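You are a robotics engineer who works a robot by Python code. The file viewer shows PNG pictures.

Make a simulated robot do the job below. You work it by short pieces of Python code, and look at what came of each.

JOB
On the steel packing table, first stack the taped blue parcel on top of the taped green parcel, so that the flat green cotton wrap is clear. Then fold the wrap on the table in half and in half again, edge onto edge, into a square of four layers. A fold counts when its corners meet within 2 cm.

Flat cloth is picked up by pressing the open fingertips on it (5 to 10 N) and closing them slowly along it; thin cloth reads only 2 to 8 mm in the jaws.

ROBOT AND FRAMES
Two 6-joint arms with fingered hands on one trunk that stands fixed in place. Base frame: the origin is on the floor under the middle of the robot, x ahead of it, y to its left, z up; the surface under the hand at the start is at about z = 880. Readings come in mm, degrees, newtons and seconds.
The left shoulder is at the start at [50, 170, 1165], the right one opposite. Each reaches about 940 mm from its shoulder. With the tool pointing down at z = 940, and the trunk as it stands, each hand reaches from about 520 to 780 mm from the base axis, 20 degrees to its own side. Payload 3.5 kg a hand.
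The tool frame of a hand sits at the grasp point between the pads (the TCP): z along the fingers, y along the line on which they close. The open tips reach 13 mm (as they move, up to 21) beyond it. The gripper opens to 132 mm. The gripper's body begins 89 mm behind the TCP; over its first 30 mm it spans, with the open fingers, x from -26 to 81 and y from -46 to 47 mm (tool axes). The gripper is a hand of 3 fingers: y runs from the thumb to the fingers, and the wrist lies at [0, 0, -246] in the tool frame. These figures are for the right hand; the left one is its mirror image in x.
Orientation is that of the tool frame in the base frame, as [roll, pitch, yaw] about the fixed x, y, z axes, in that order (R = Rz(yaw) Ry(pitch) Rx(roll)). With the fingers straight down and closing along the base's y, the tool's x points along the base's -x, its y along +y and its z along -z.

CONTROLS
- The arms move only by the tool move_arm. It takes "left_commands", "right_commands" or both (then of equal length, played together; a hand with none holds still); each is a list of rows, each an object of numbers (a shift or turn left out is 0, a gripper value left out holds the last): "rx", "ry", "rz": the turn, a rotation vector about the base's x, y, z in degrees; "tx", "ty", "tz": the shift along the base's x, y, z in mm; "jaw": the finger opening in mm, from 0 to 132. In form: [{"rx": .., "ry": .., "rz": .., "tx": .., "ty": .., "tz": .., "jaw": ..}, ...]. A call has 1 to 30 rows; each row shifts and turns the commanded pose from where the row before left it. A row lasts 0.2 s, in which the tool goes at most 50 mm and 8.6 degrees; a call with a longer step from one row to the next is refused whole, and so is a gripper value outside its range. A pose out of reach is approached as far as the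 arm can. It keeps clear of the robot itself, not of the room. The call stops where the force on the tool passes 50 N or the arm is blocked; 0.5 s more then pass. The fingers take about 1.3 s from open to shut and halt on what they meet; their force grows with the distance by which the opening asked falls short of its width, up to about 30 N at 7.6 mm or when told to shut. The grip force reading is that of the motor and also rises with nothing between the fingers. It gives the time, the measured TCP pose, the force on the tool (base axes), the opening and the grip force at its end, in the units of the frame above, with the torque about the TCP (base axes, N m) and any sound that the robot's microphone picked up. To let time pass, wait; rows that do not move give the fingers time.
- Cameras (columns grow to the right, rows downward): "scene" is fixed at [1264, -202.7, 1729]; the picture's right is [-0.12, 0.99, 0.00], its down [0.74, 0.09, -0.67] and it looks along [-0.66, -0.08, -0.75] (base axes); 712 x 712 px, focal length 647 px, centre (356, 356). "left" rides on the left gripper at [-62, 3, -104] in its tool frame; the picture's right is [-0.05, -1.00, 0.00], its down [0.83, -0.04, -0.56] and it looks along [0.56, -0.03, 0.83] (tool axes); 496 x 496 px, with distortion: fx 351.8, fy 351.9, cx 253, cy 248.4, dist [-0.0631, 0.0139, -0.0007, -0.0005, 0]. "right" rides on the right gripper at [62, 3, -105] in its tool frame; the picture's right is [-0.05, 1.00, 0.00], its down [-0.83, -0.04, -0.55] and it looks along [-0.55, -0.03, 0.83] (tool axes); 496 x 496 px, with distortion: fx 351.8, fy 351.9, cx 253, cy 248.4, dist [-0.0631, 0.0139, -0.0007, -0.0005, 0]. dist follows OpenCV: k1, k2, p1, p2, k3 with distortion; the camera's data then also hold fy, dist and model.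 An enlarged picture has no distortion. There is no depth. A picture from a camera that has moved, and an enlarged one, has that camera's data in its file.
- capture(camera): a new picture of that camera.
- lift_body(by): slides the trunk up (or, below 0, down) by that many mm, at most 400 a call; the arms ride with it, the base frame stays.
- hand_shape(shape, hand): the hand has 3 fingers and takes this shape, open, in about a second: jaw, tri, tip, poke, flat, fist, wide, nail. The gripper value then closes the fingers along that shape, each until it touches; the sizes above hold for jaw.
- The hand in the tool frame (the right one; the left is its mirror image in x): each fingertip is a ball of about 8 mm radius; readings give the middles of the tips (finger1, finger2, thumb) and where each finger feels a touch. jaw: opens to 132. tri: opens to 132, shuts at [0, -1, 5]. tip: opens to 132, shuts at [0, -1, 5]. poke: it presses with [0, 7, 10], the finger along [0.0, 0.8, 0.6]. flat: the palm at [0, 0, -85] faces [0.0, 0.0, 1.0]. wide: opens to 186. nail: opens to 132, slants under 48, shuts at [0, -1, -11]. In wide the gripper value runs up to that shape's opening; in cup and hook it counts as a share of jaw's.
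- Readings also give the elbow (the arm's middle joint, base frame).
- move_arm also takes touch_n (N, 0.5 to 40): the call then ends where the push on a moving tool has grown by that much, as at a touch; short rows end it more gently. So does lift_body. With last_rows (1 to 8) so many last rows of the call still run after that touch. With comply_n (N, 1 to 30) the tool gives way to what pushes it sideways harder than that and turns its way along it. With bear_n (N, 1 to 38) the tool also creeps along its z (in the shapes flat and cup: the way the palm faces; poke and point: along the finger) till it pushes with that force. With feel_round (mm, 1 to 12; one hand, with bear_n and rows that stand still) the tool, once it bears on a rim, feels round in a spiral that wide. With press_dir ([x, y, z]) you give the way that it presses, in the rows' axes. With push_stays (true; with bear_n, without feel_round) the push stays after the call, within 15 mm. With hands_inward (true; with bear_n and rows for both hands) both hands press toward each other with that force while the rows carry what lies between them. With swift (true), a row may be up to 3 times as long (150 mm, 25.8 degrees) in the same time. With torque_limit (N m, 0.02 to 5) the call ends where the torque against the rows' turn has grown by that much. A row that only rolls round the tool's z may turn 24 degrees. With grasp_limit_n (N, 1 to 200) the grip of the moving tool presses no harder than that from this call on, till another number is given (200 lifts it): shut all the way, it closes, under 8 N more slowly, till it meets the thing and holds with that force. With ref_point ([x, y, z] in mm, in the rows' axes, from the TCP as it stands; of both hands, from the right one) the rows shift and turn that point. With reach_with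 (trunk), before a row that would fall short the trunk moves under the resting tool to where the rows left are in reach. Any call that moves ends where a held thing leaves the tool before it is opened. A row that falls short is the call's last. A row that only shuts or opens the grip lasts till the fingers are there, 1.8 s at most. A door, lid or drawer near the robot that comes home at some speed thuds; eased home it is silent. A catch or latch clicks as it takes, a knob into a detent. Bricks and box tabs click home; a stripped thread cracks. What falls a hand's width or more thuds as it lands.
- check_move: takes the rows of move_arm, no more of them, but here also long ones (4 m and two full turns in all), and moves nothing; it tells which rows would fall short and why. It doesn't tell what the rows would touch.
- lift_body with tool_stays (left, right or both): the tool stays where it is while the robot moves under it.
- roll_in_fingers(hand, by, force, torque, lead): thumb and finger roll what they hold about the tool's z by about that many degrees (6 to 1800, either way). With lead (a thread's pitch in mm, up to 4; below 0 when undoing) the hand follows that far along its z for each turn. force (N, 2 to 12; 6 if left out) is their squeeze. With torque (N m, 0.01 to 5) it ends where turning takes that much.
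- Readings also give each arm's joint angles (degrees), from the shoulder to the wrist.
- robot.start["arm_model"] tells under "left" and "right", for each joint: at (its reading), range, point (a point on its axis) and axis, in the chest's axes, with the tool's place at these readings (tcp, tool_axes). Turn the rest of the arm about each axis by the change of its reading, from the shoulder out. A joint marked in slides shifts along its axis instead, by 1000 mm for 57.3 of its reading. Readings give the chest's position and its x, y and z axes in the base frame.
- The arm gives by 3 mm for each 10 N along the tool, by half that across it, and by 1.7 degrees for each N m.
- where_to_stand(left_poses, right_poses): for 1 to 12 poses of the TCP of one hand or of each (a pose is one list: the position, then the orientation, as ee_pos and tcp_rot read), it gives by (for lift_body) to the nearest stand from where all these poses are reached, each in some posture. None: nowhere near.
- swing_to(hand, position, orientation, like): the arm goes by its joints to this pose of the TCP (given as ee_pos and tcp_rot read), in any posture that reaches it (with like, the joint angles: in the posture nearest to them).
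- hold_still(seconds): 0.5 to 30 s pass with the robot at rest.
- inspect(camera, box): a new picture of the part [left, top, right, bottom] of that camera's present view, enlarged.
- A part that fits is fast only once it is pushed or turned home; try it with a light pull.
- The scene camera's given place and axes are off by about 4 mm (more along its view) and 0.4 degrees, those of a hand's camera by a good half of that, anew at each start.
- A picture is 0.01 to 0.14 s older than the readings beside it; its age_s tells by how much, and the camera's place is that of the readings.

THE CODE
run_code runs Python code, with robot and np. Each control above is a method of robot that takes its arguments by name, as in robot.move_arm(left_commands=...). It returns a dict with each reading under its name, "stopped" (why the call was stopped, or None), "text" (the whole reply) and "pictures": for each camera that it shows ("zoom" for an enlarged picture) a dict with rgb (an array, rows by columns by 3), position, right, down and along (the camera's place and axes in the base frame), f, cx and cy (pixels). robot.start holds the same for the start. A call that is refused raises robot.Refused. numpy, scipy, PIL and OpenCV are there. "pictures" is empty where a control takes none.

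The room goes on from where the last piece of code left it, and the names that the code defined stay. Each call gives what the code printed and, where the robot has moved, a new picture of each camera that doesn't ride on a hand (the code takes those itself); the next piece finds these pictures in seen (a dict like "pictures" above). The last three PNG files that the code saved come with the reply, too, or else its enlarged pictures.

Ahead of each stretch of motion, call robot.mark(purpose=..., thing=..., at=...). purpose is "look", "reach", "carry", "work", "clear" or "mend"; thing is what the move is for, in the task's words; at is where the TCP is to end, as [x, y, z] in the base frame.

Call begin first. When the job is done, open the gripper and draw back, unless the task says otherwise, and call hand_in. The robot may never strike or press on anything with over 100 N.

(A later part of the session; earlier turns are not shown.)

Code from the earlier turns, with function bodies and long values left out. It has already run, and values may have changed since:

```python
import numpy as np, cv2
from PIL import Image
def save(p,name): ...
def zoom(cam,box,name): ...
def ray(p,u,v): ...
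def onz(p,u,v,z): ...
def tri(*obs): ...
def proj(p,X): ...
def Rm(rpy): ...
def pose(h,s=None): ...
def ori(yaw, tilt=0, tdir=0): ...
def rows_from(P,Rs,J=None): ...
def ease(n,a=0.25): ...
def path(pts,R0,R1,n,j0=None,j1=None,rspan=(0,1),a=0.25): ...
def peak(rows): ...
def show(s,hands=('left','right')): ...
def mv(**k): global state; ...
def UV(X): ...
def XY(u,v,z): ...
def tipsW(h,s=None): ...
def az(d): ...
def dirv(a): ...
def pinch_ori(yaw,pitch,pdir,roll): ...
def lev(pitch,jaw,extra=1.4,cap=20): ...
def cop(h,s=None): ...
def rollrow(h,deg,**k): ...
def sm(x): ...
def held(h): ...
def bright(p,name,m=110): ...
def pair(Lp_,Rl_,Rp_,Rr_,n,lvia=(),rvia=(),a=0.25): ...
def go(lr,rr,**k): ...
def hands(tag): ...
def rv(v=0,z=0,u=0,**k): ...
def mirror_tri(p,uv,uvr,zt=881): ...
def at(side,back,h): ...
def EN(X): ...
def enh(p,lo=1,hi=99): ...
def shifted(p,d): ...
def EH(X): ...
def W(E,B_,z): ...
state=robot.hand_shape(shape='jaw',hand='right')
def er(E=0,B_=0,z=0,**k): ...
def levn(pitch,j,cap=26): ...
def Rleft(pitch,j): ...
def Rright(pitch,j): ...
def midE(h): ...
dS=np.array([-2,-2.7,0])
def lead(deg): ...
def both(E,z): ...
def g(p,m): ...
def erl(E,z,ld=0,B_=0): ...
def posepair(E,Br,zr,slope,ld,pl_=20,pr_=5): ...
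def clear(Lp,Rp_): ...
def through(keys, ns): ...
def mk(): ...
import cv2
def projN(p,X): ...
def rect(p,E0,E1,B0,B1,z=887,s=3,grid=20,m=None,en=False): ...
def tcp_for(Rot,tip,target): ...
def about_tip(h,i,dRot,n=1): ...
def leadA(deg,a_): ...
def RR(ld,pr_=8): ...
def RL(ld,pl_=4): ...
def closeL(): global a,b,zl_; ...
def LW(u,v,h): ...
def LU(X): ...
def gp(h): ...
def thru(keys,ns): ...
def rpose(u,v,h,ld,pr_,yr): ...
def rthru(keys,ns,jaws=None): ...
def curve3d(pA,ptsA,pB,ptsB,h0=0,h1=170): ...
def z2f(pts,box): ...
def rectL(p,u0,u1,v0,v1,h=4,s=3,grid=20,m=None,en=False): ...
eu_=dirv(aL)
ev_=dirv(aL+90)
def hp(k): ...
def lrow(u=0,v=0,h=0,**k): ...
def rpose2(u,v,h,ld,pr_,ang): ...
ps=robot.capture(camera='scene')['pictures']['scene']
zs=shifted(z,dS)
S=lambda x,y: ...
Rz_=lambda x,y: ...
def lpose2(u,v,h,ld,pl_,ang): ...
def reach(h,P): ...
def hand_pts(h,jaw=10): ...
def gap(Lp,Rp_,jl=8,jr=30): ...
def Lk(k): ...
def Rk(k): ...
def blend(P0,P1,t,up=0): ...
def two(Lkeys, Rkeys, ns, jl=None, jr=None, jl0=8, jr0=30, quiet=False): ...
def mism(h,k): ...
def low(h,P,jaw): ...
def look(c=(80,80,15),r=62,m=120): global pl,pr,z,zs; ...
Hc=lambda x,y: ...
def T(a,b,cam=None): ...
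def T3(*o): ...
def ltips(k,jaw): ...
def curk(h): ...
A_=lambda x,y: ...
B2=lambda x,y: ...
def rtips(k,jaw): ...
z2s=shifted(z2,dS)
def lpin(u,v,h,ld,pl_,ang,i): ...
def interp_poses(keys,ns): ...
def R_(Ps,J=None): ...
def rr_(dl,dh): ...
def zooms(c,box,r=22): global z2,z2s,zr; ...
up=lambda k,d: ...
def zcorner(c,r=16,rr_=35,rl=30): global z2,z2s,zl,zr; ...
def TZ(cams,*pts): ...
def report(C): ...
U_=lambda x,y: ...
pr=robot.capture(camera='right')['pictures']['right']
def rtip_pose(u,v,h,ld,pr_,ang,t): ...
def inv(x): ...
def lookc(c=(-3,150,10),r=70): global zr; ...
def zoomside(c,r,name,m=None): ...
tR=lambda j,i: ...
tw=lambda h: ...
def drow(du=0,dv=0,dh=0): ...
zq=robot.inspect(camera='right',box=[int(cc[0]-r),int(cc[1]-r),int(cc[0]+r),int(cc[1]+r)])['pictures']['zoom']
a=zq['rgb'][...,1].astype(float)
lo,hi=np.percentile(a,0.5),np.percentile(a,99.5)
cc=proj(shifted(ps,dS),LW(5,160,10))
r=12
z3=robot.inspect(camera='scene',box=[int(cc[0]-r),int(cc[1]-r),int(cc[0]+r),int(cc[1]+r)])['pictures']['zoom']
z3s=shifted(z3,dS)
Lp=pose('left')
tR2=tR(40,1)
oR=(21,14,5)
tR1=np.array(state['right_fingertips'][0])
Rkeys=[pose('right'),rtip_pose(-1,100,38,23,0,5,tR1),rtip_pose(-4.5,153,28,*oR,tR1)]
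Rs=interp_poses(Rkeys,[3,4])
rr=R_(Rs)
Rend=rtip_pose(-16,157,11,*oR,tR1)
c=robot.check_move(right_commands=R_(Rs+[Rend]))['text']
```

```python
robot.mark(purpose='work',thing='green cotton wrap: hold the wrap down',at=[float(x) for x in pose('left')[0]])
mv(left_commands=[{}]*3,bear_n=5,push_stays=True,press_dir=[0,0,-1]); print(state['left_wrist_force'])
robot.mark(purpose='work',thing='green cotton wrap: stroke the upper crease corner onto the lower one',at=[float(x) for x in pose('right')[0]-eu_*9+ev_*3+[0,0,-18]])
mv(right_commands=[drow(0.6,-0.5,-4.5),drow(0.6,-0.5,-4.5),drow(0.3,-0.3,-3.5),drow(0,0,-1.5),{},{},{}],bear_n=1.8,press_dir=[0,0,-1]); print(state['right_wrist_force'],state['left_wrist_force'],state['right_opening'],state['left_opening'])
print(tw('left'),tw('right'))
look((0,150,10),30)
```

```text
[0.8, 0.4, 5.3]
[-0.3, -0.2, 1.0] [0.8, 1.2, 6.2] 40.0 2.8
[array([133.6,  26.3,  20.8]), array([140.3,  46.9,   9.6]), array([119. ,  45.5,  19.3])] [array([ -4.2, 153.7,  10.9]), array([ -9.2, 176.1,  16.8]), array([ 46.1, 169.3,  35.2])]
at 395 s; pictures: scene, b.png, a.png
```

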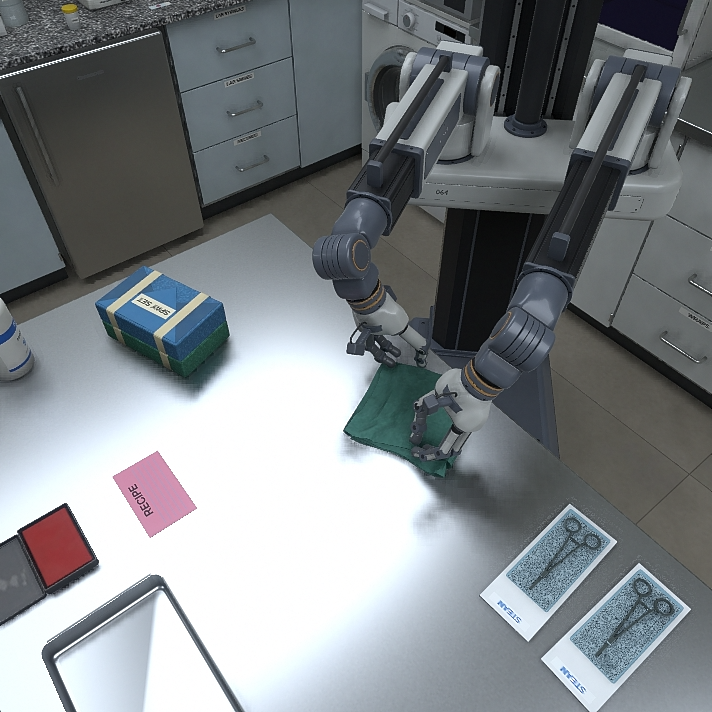

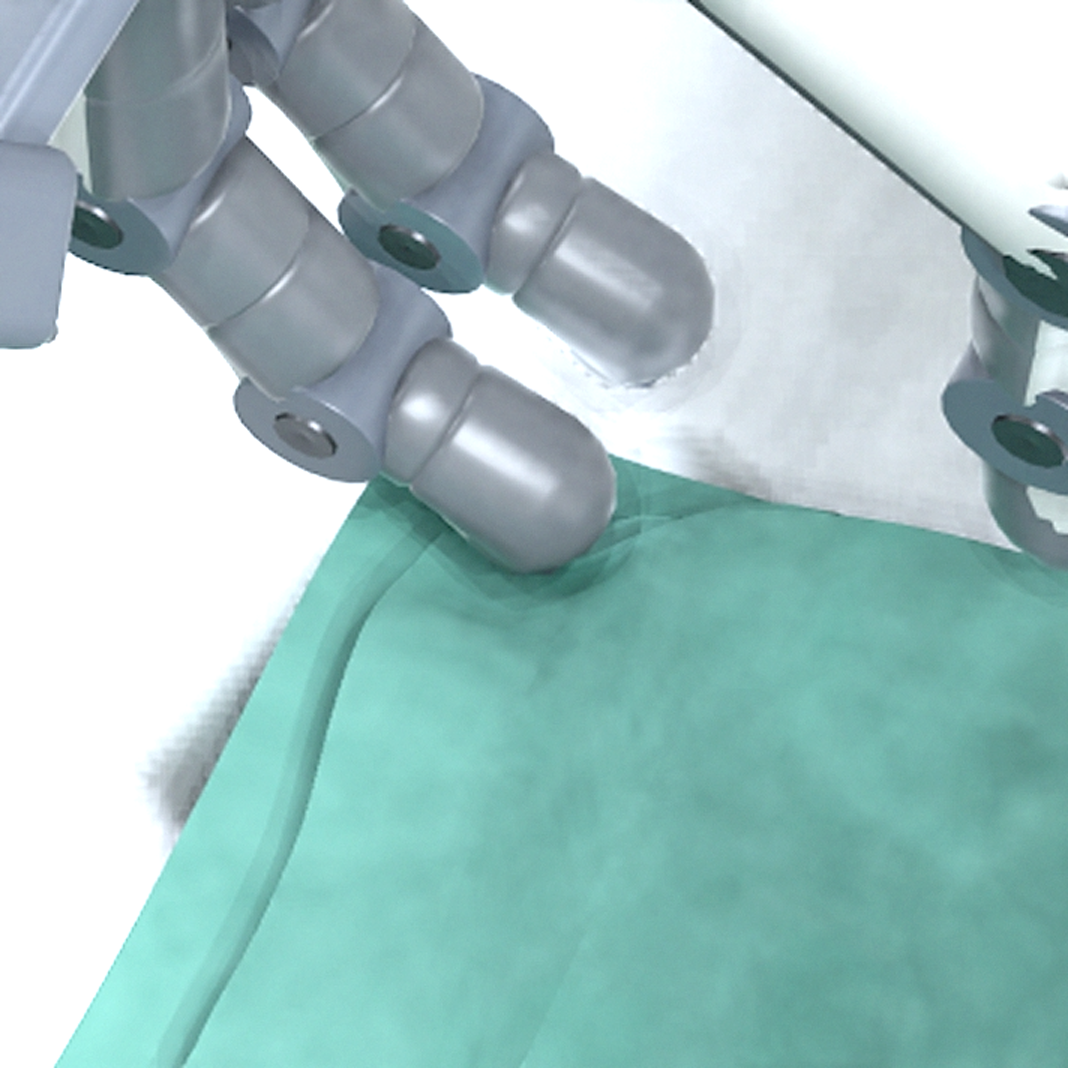

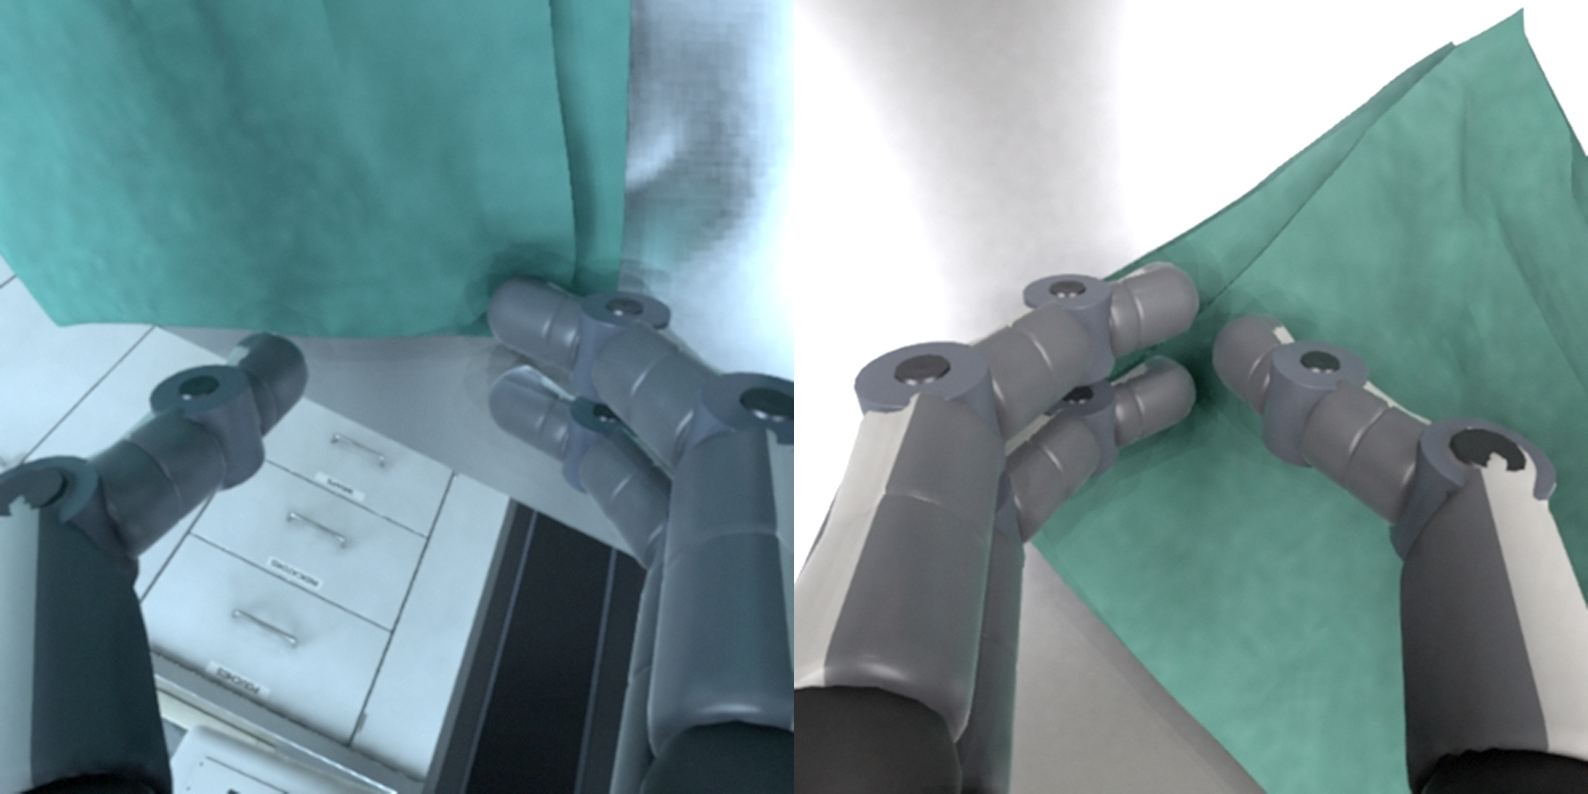

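```python
dd=np.array([-0.915,0.40])
mv(right_commands=[{}]+[drow(*(dd*s)) for s in (2,3.2,3.2,3,1.6)]+[{}],bear_n=1.8,press_dir=[0,0,-1]); print(state['stopped'],state['right_wrist_force'],state['left_wrist_force'],state['right_opening'],state['left_opening'])
print(tw('left'),tw('right'))
look((0,150,10),30)
Image.fromarray(np.hstack([rectL(zs,-40,40,110,190,h=10,s=8,grid=10,m=110),rectL(pr,-40,40,110,190,h=10,s=8,grid=10,m=130)])).save('c.png')
```

```text
None [0.6, -0.3, 0.9] [-0.7, -0.7, 5.5] 40.1 2.8
[array([133. ,  26.3,  23.4]), array([140. ,  46.3,  11.8]), array([118.5,  45.5,  22. ])] [array([-14.9, 159.2,  11.3]), array([-21. , 181.7,  16.8]), array([ 34.3, 174.9,  35.2])]
at 397 s; pictures: scene, b.png, a.png, c.png
```

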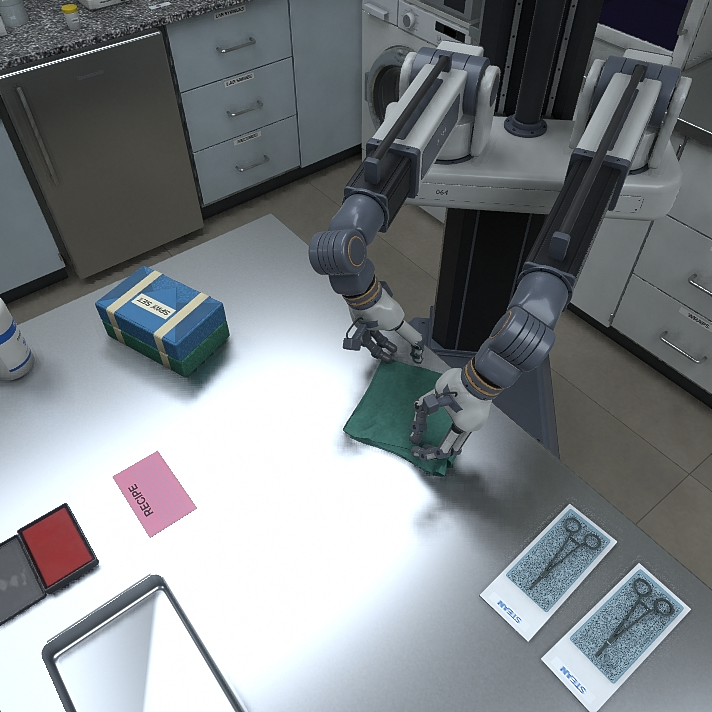

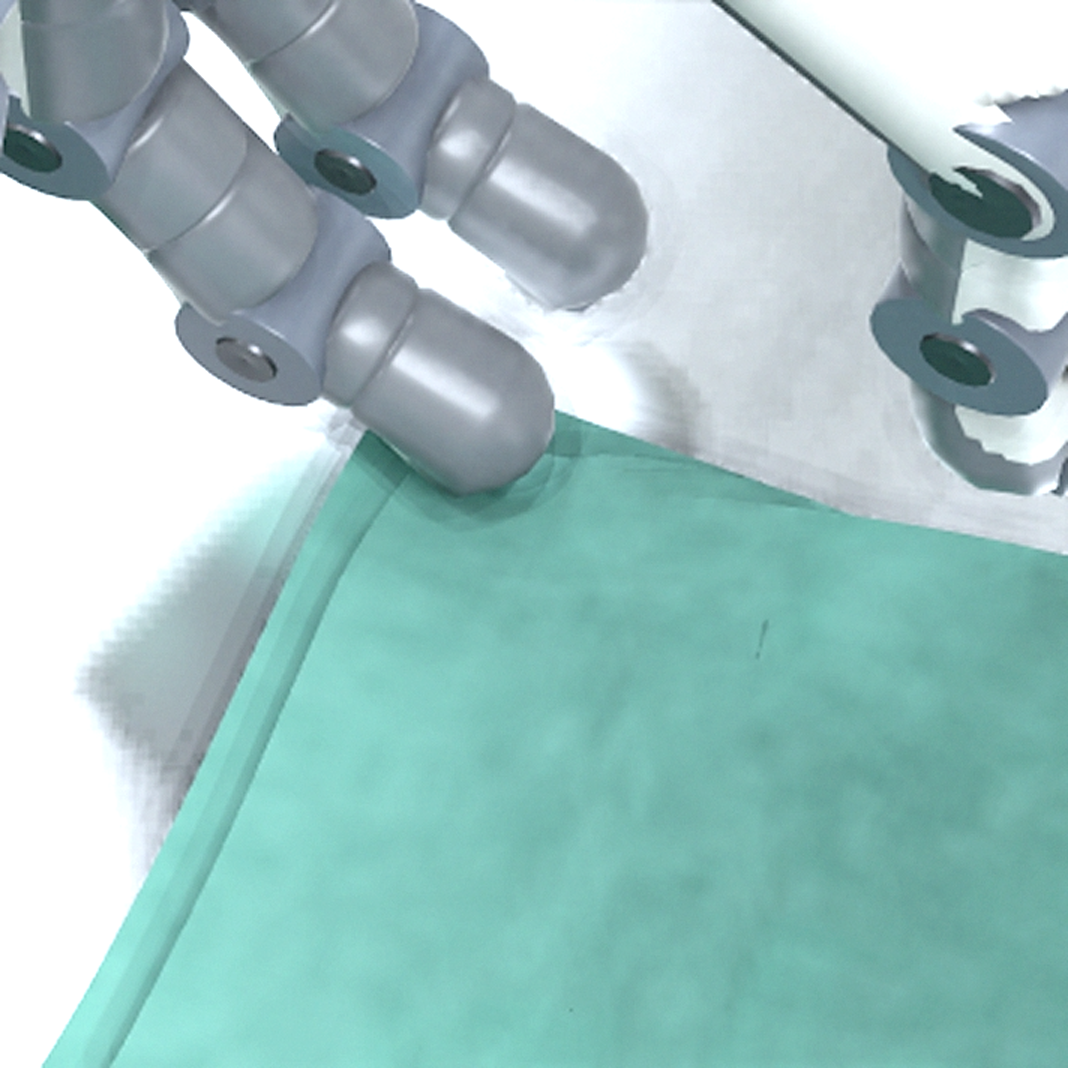

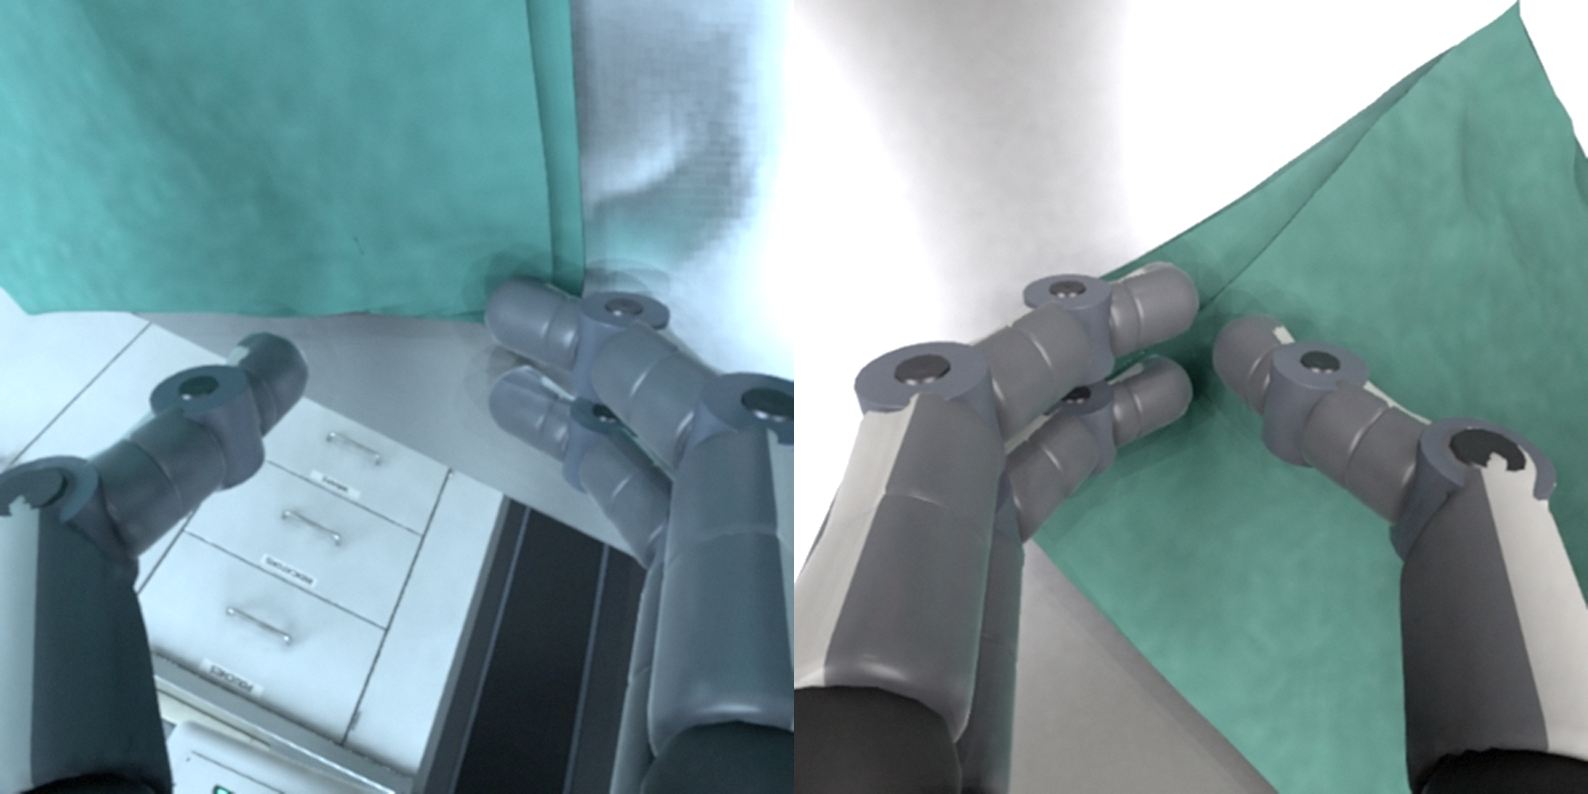

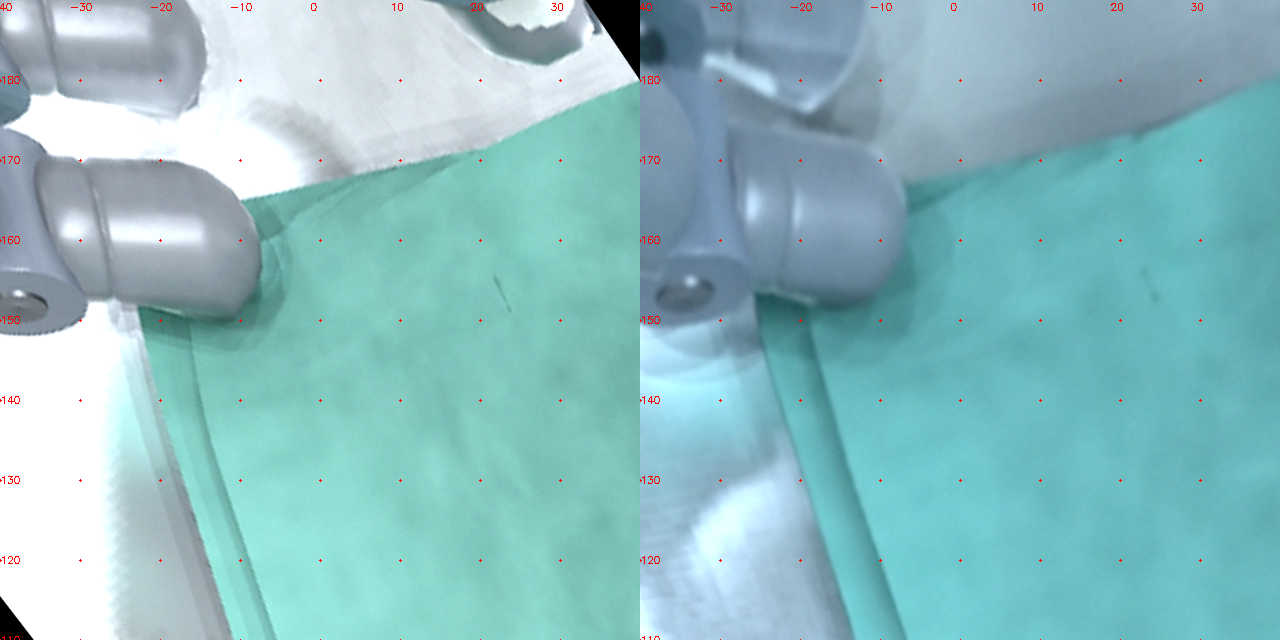

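```python
im,cams=zcorner((23,-3,8),r=10,rr_=30,rl=30); Image.fromarray(np.hstack([im[:,:600],im[:,1200:]])).save('c.png')
cc=proj(shifted(ps,dS),LW(70,90,10)); r=75
zf2=robot.inspect(camera='scene',box=[int(cc[0]-r),int(cc[1]-r),int(cc[0]+r),int(cc[1]+r)])['pictures']['zoom']; zf2s=shifted(zf2,dS)
Image.fromarray(rectL(zf2s,-50,210,-30,230,h=10,s=4,m=120)).save('a.png')
Image.fromarray(rectL(z2s,-5,55,-25,35,h=10,s=14,grid=10,m=110)).save('b.png')
```

```text
at 397 s; pictures: c.png, a.png, b.png
```

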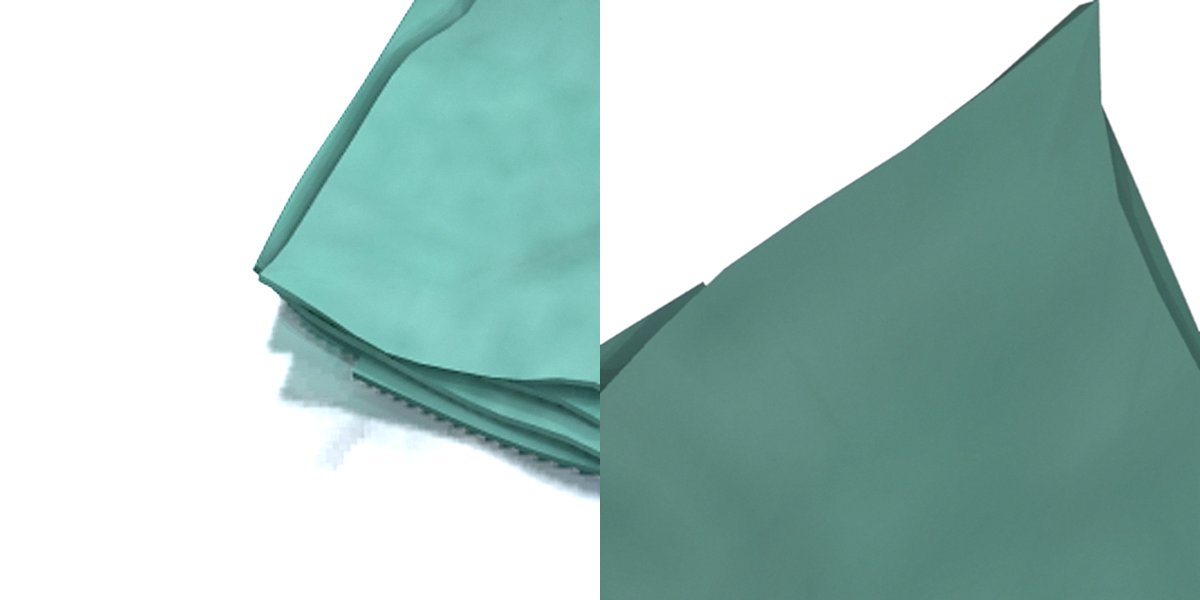

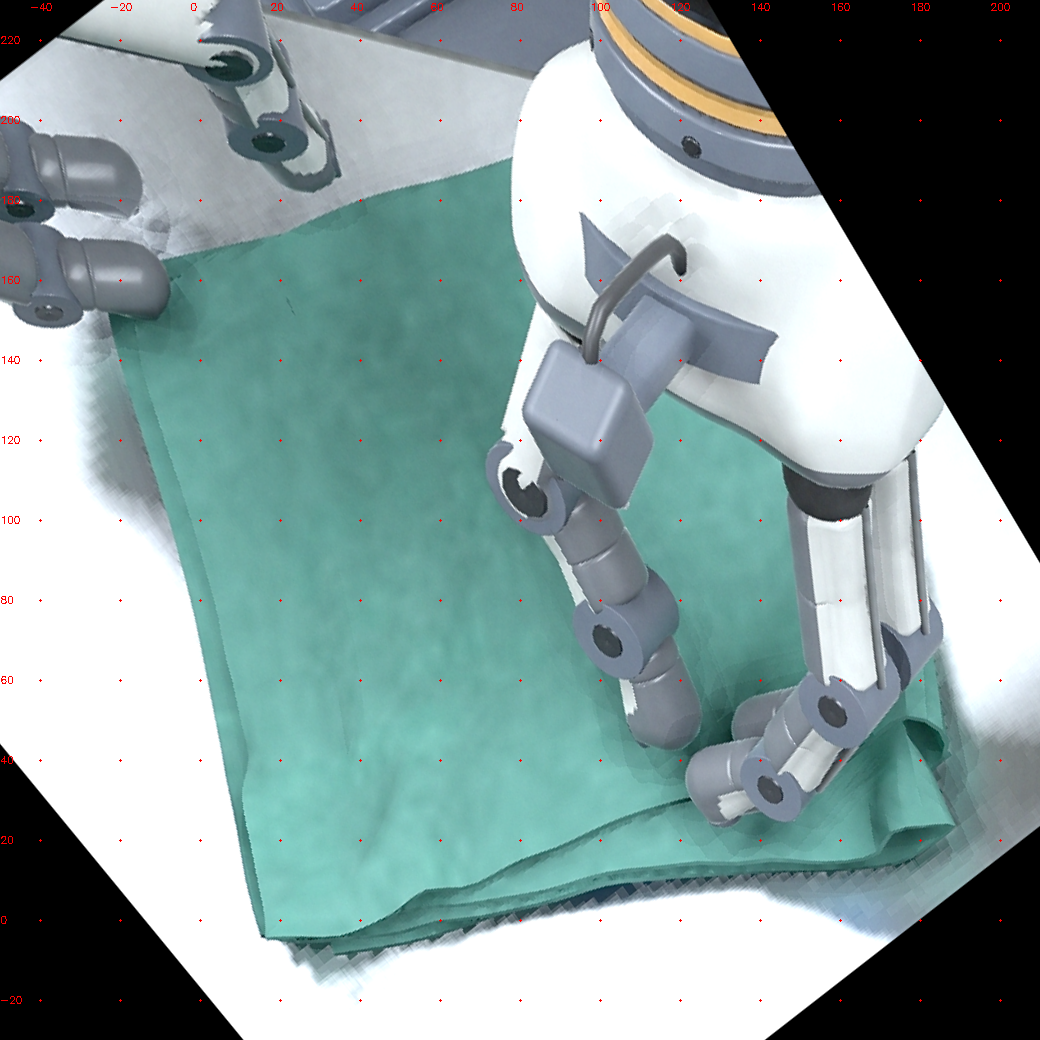

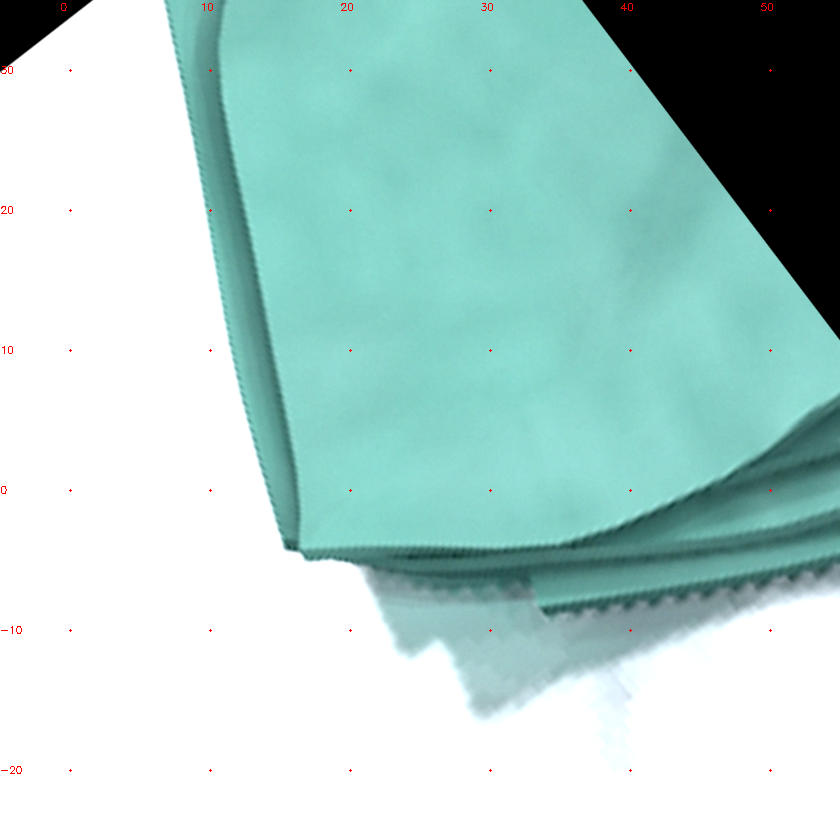

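```python
C={'N':TZ(cams,(353,375),None,(1304,283)),'L':TZ(cams,(261,275),None,(1689,3))}; report(C)
print(robot.start.keys() if hasattr(robot.start,'keys') else '')
for h in ('left','right'): print(h,robot.start[h+'_ee_pos'],robot.start[h+'_tcp_rot'],state[h+'_ee_pos'],state[h+'_tcp_rot'],curk(h))
```

```text
N (array([30.4, -4.6,  3.4]), [0.8, 0.8])
L (array([18.6, -6.6, 14.8]), [0.3, 0.3])
{'NL': 16.5}
dict_keys(['stopped', 'text', 't', 'left_ee_pos', 'left_tcp_rot', 'left_wrist_force', 'left_moment', 'left_opening', 'left_finger_force', 'left_shape', 'left_fingertips', 'left_joint angles', 'left_elbow', 'right_ee_pos', 'right_tcp_rot', 'right_wrist_force', 'right_moment', 'right_opening', 'right_finger_force', 'right_shape', 'right_fingertips', 'right_joint angles', 'right_elbow', 'trunk travel left (down, up)', 'chest position', 'chest axes', 'pictures', 'arm_model'])
left [550.4, -50.0, 1142.0] [179.9, 0.2, 180.0] [694.0, -173.5, 904.4] [-169.0, 25.9, 126.9] (np.float64(126.7), np.float64(36.5), np.float64(24.8), np.float64(-9.9), np.float64(26.3), np.float64(-26.7))
right [399.0, -503.8, 1063.9] [180.0, 0.1, 179.9] [519.6, -212.1, 909.1] [-158.3, 12.9, -21.0] (np.float64(6.0), np.float64(171.9), np.float64(25.5), np.float64(21.1), np.float64(13.8), np.float64(5.2))
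at 397 s; pictures: none, as the robot has not moved
```

```python
robot.mark(purpose='clear',thing='green cotton wrap',at=[float(x) for x in pose('right')[0]+[0,0,60]])
lr=[drow(0,0,6),drow(0,0,14),drow(3,2,20),drow(8,5,20)]
rr=[drow(0,0,6),drow(0,0,14),drow(-2,4,20),drow(-6,10,20)]
go(lr,rr); print(state['stopped'],state['right_wrist_force'],state['left_wrist_force'],state['right_opening'],state['left_opening'])
print(tw('left'),tw('right'))
look((70,85,10),66)
imA,camsA=zcorner((23,-3,8),r=10,rr_=30,rl=28)
imB,camsB=zcorner((-18,162,8),r=10,rr_=35,rl=30)
Image.fromarray(np.vstack([imA,imB])).save('c.png')
```

```text
None [-0.5, 0.0, 0.0] [-1.4, 0.0, 0.8] 40.1 3.4
[array([145.8,  34. ,  80.2]), array([153.2,  53.9,  68.8]), array([131.1,  53.2,  78.7])] [array([-24.8, 173.2,  68.4]), array([-28.9, 196.1,  74.9]), array([ 26.4, 189.2,  93.3])]
at 398 s; pictures: scene, b.png, a.png, c.png
```

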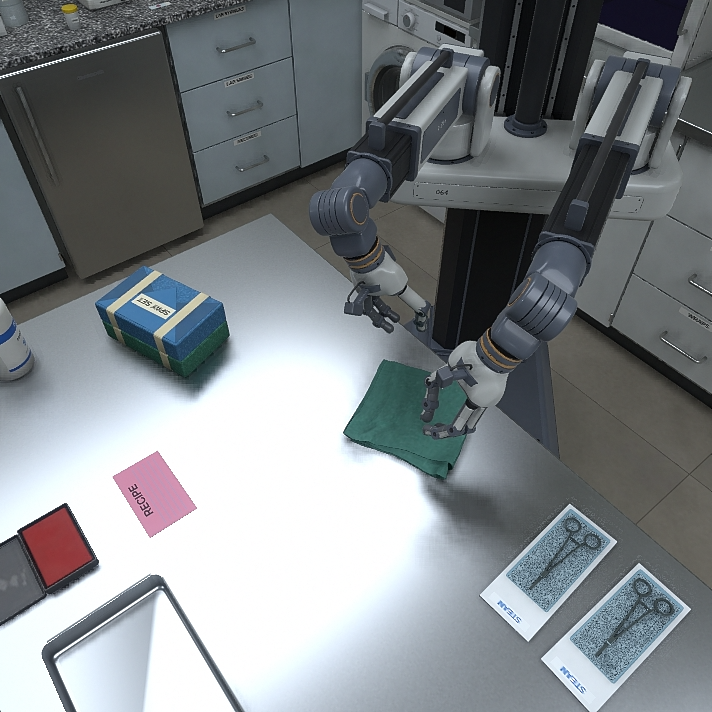

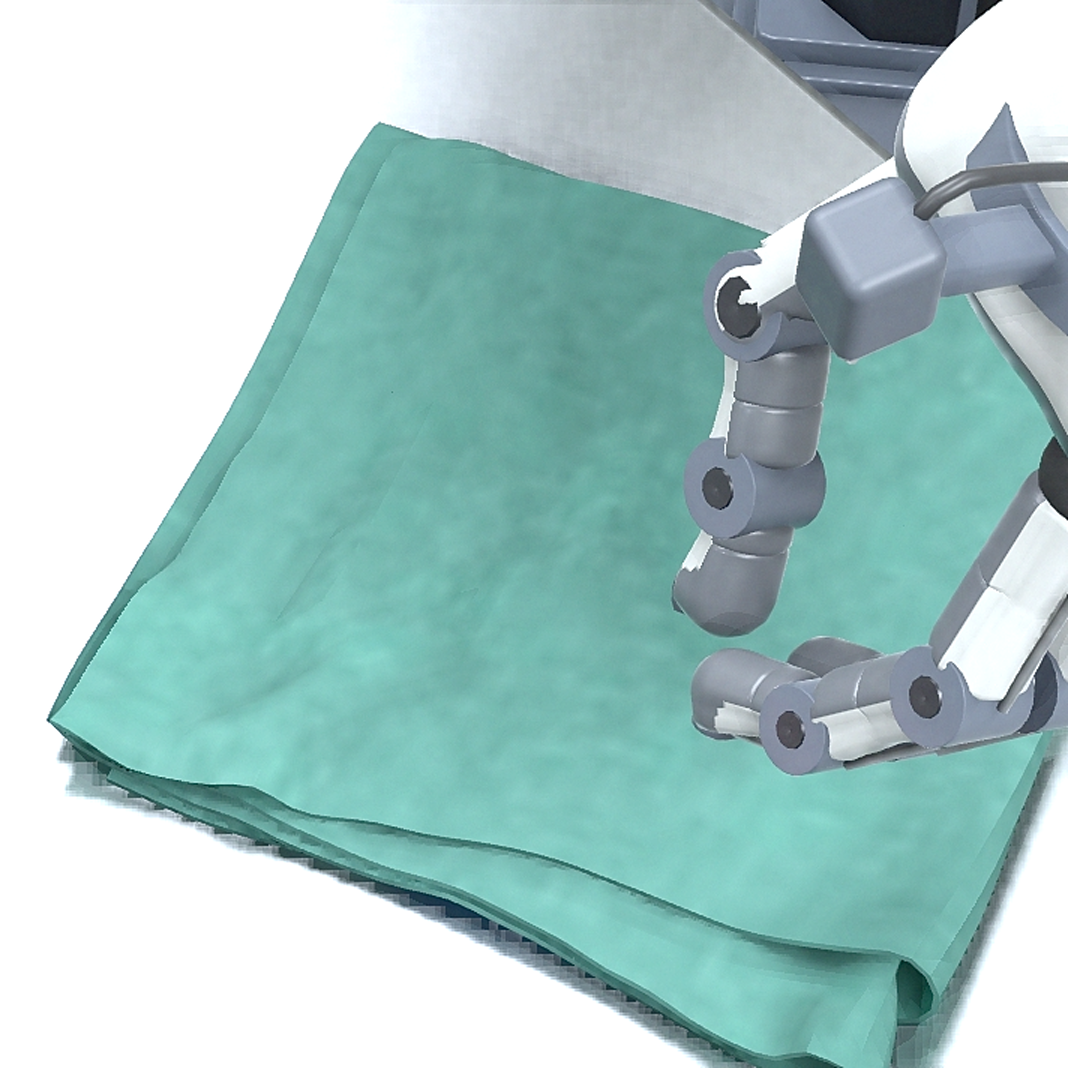

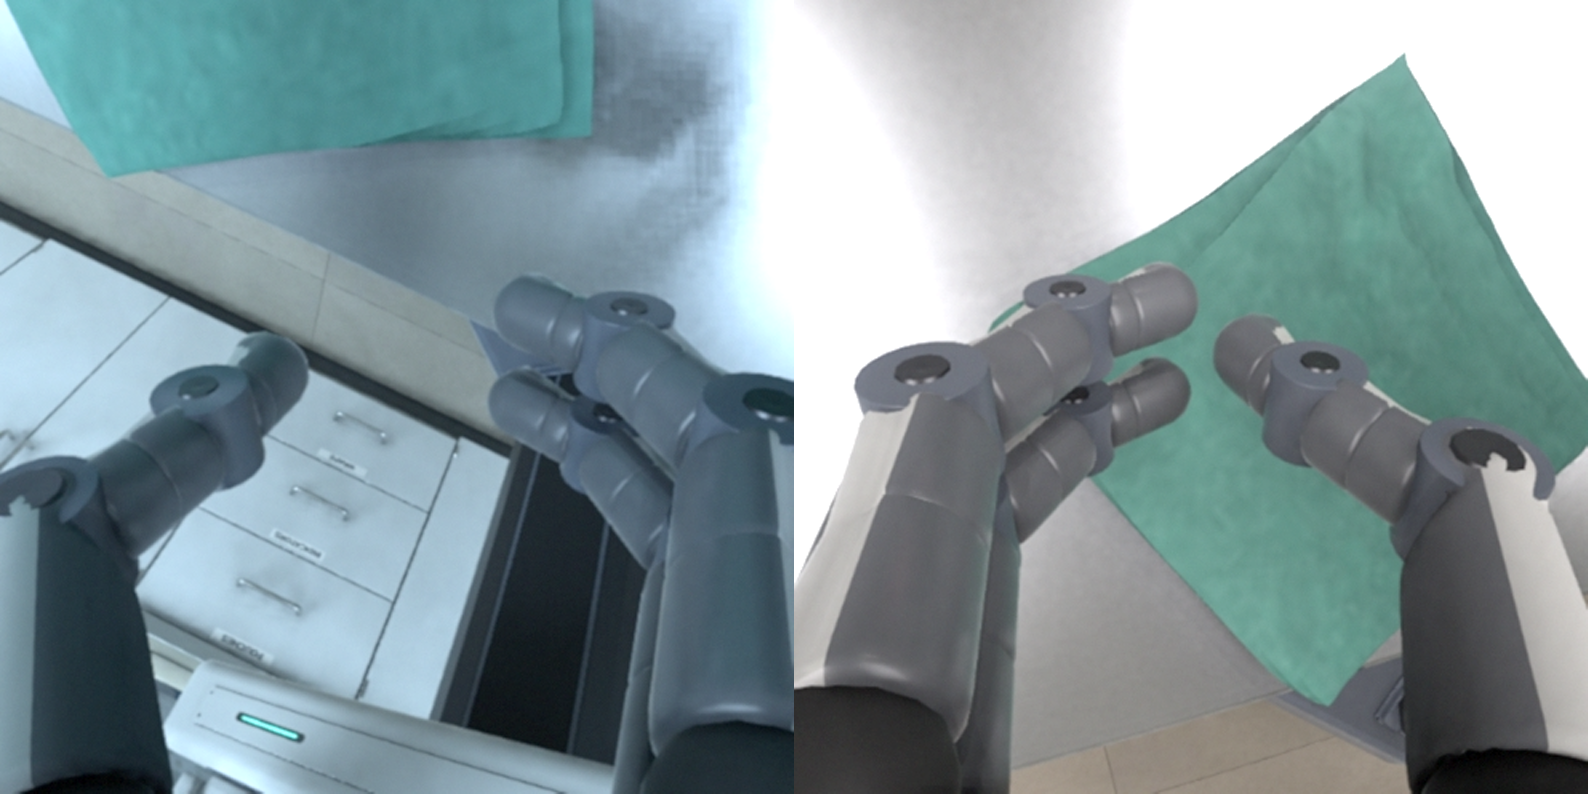

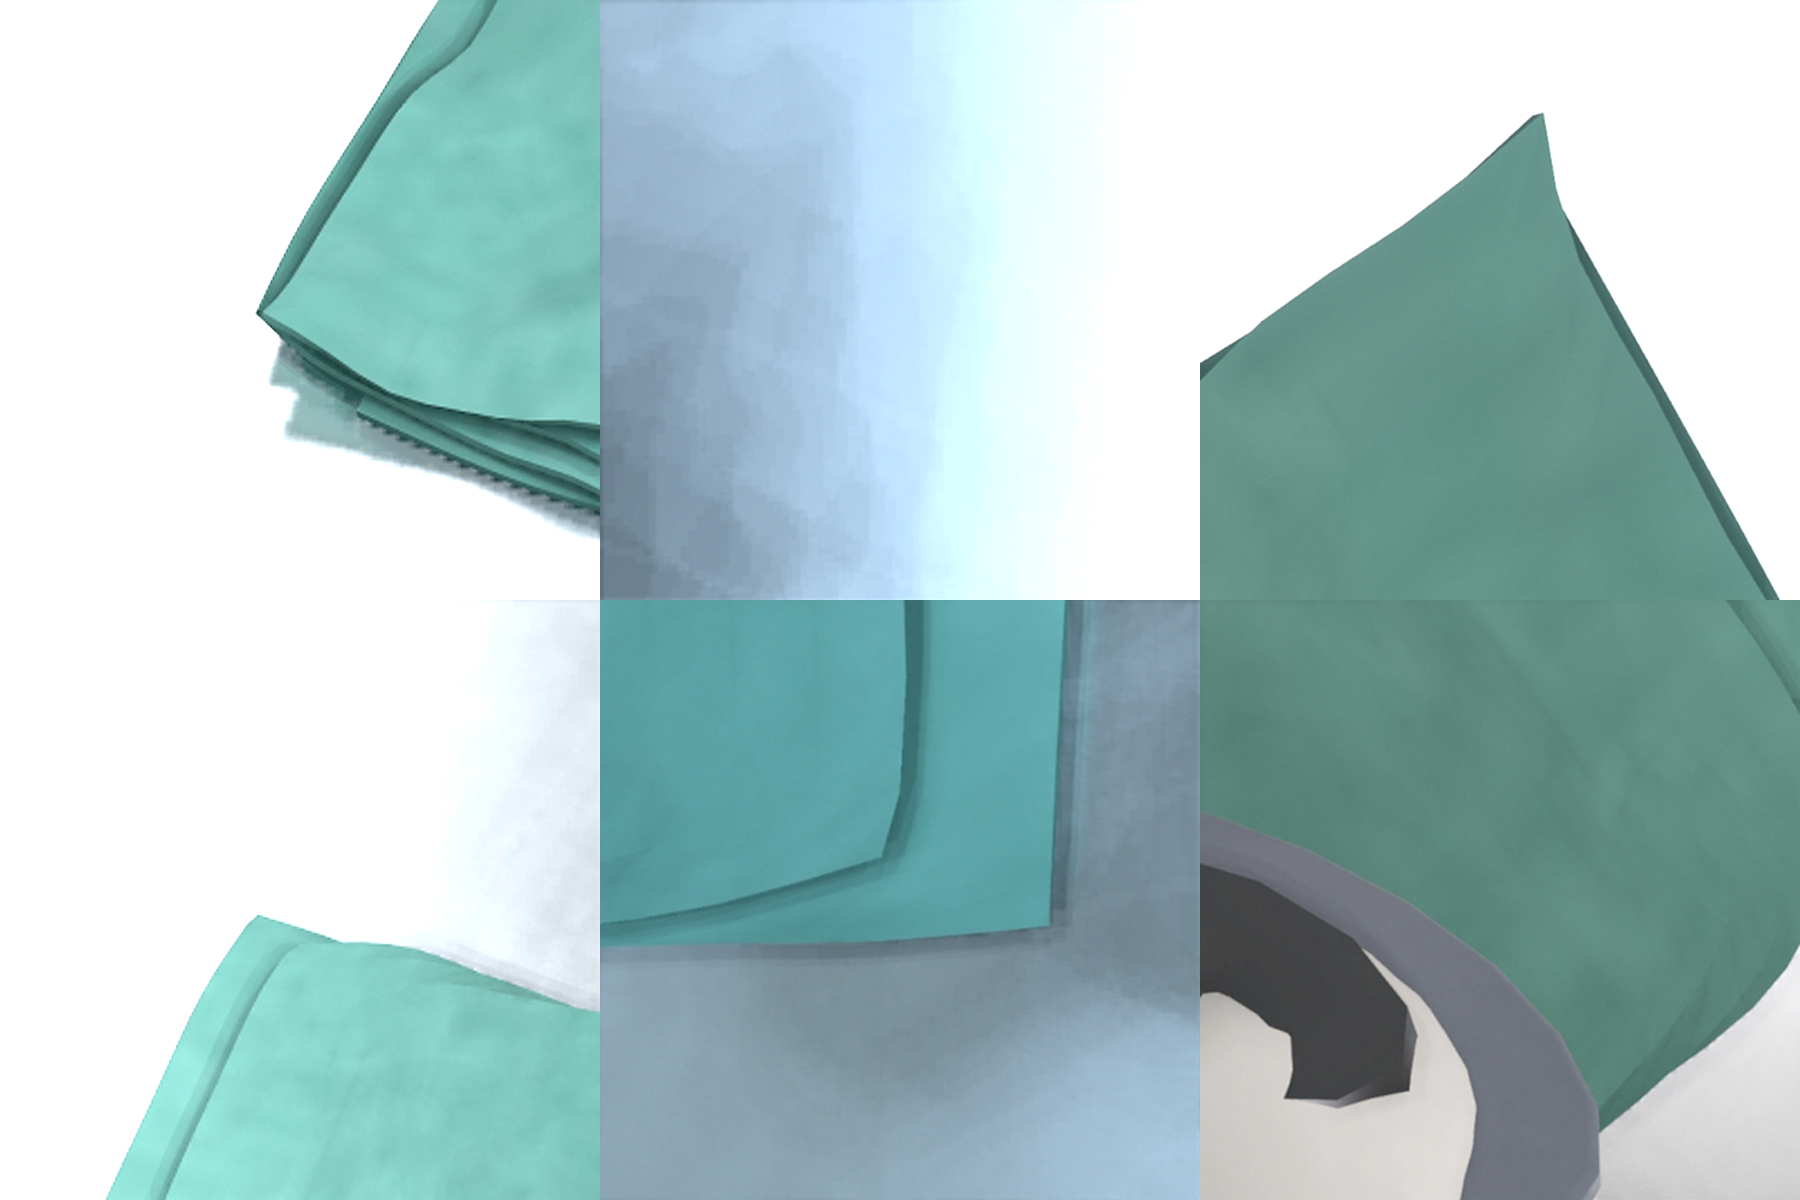

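```python
cc=proj(shifted(ps,dS),LW(-18,160,8)); r=6
z3=robot.inspect(camera='scene',box=[int(cc[0]-r),int(cc[1]-r),int(cc[0]+r),int(cc[1]+r)])['pictures']['zoom']; z3s=shifted(z3,dS)
a=z3['rgb'][...,1].astype(float); A=cv2.resize((np.clip((a-50)/(125-50),0,1)*255).astype(np.uint8),(800,800),interpolation=cv2.INTER_CUBIC)
cc=proj(pr,LW(-18,160,8)); r=25
z4=robot.inspect(camera='right',box=[int(cc[0]-r),int(cc[1]-r),int(cc[0]+r),int(cc[1]+r)])['pictures']['zoom']
a=z4['rgb'][...,1].astype(float); lo,hi=np.percentile(a,0.3),np.percentile(a,99.7); B=cv2.resize((np.clip((a-lo)/(hi-lo),0,1)*255).astype(np.uint8),(800,800),interpolation=cv2.INTER_CUBIC)
Image.fromarray(np.hstack([A,B])).save('a.png')
print('cR',TZ(camsB,(258,315),(1050,325),None),'G',TZ(camsB,(293,342),(883,257),None))
print('L',TZ(camsA,(263,315),None,(1539,114)))
s_=camsA[0]['rgb'].shape[0]/600
for nm,px,h in (('N',(356,413),3),('R',(256,313),9)): print(nm,LU(onz(camsA[0],px[0]*s_,px[1]*s_,880.5+h)).round(1))
Image.fromarray(rectL(zs,-40,60,-20,185,h=11,s=6,grid=10,m=115)).save('b.png')
```

```text
cR (array([-25.9, 164.3,  -0.4]), [0.7, 0.7]) G (array([-16.8, 159.8,   5. ]), [1.1, 1.1])
L (array([ 21.8, -10.4,  13.7]), [0.3, 0.3])
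N [34.5 -8.9  3. ]
R [19.2 -8.3  9. ]
at 398 s; pictures: a.png, b.png
```

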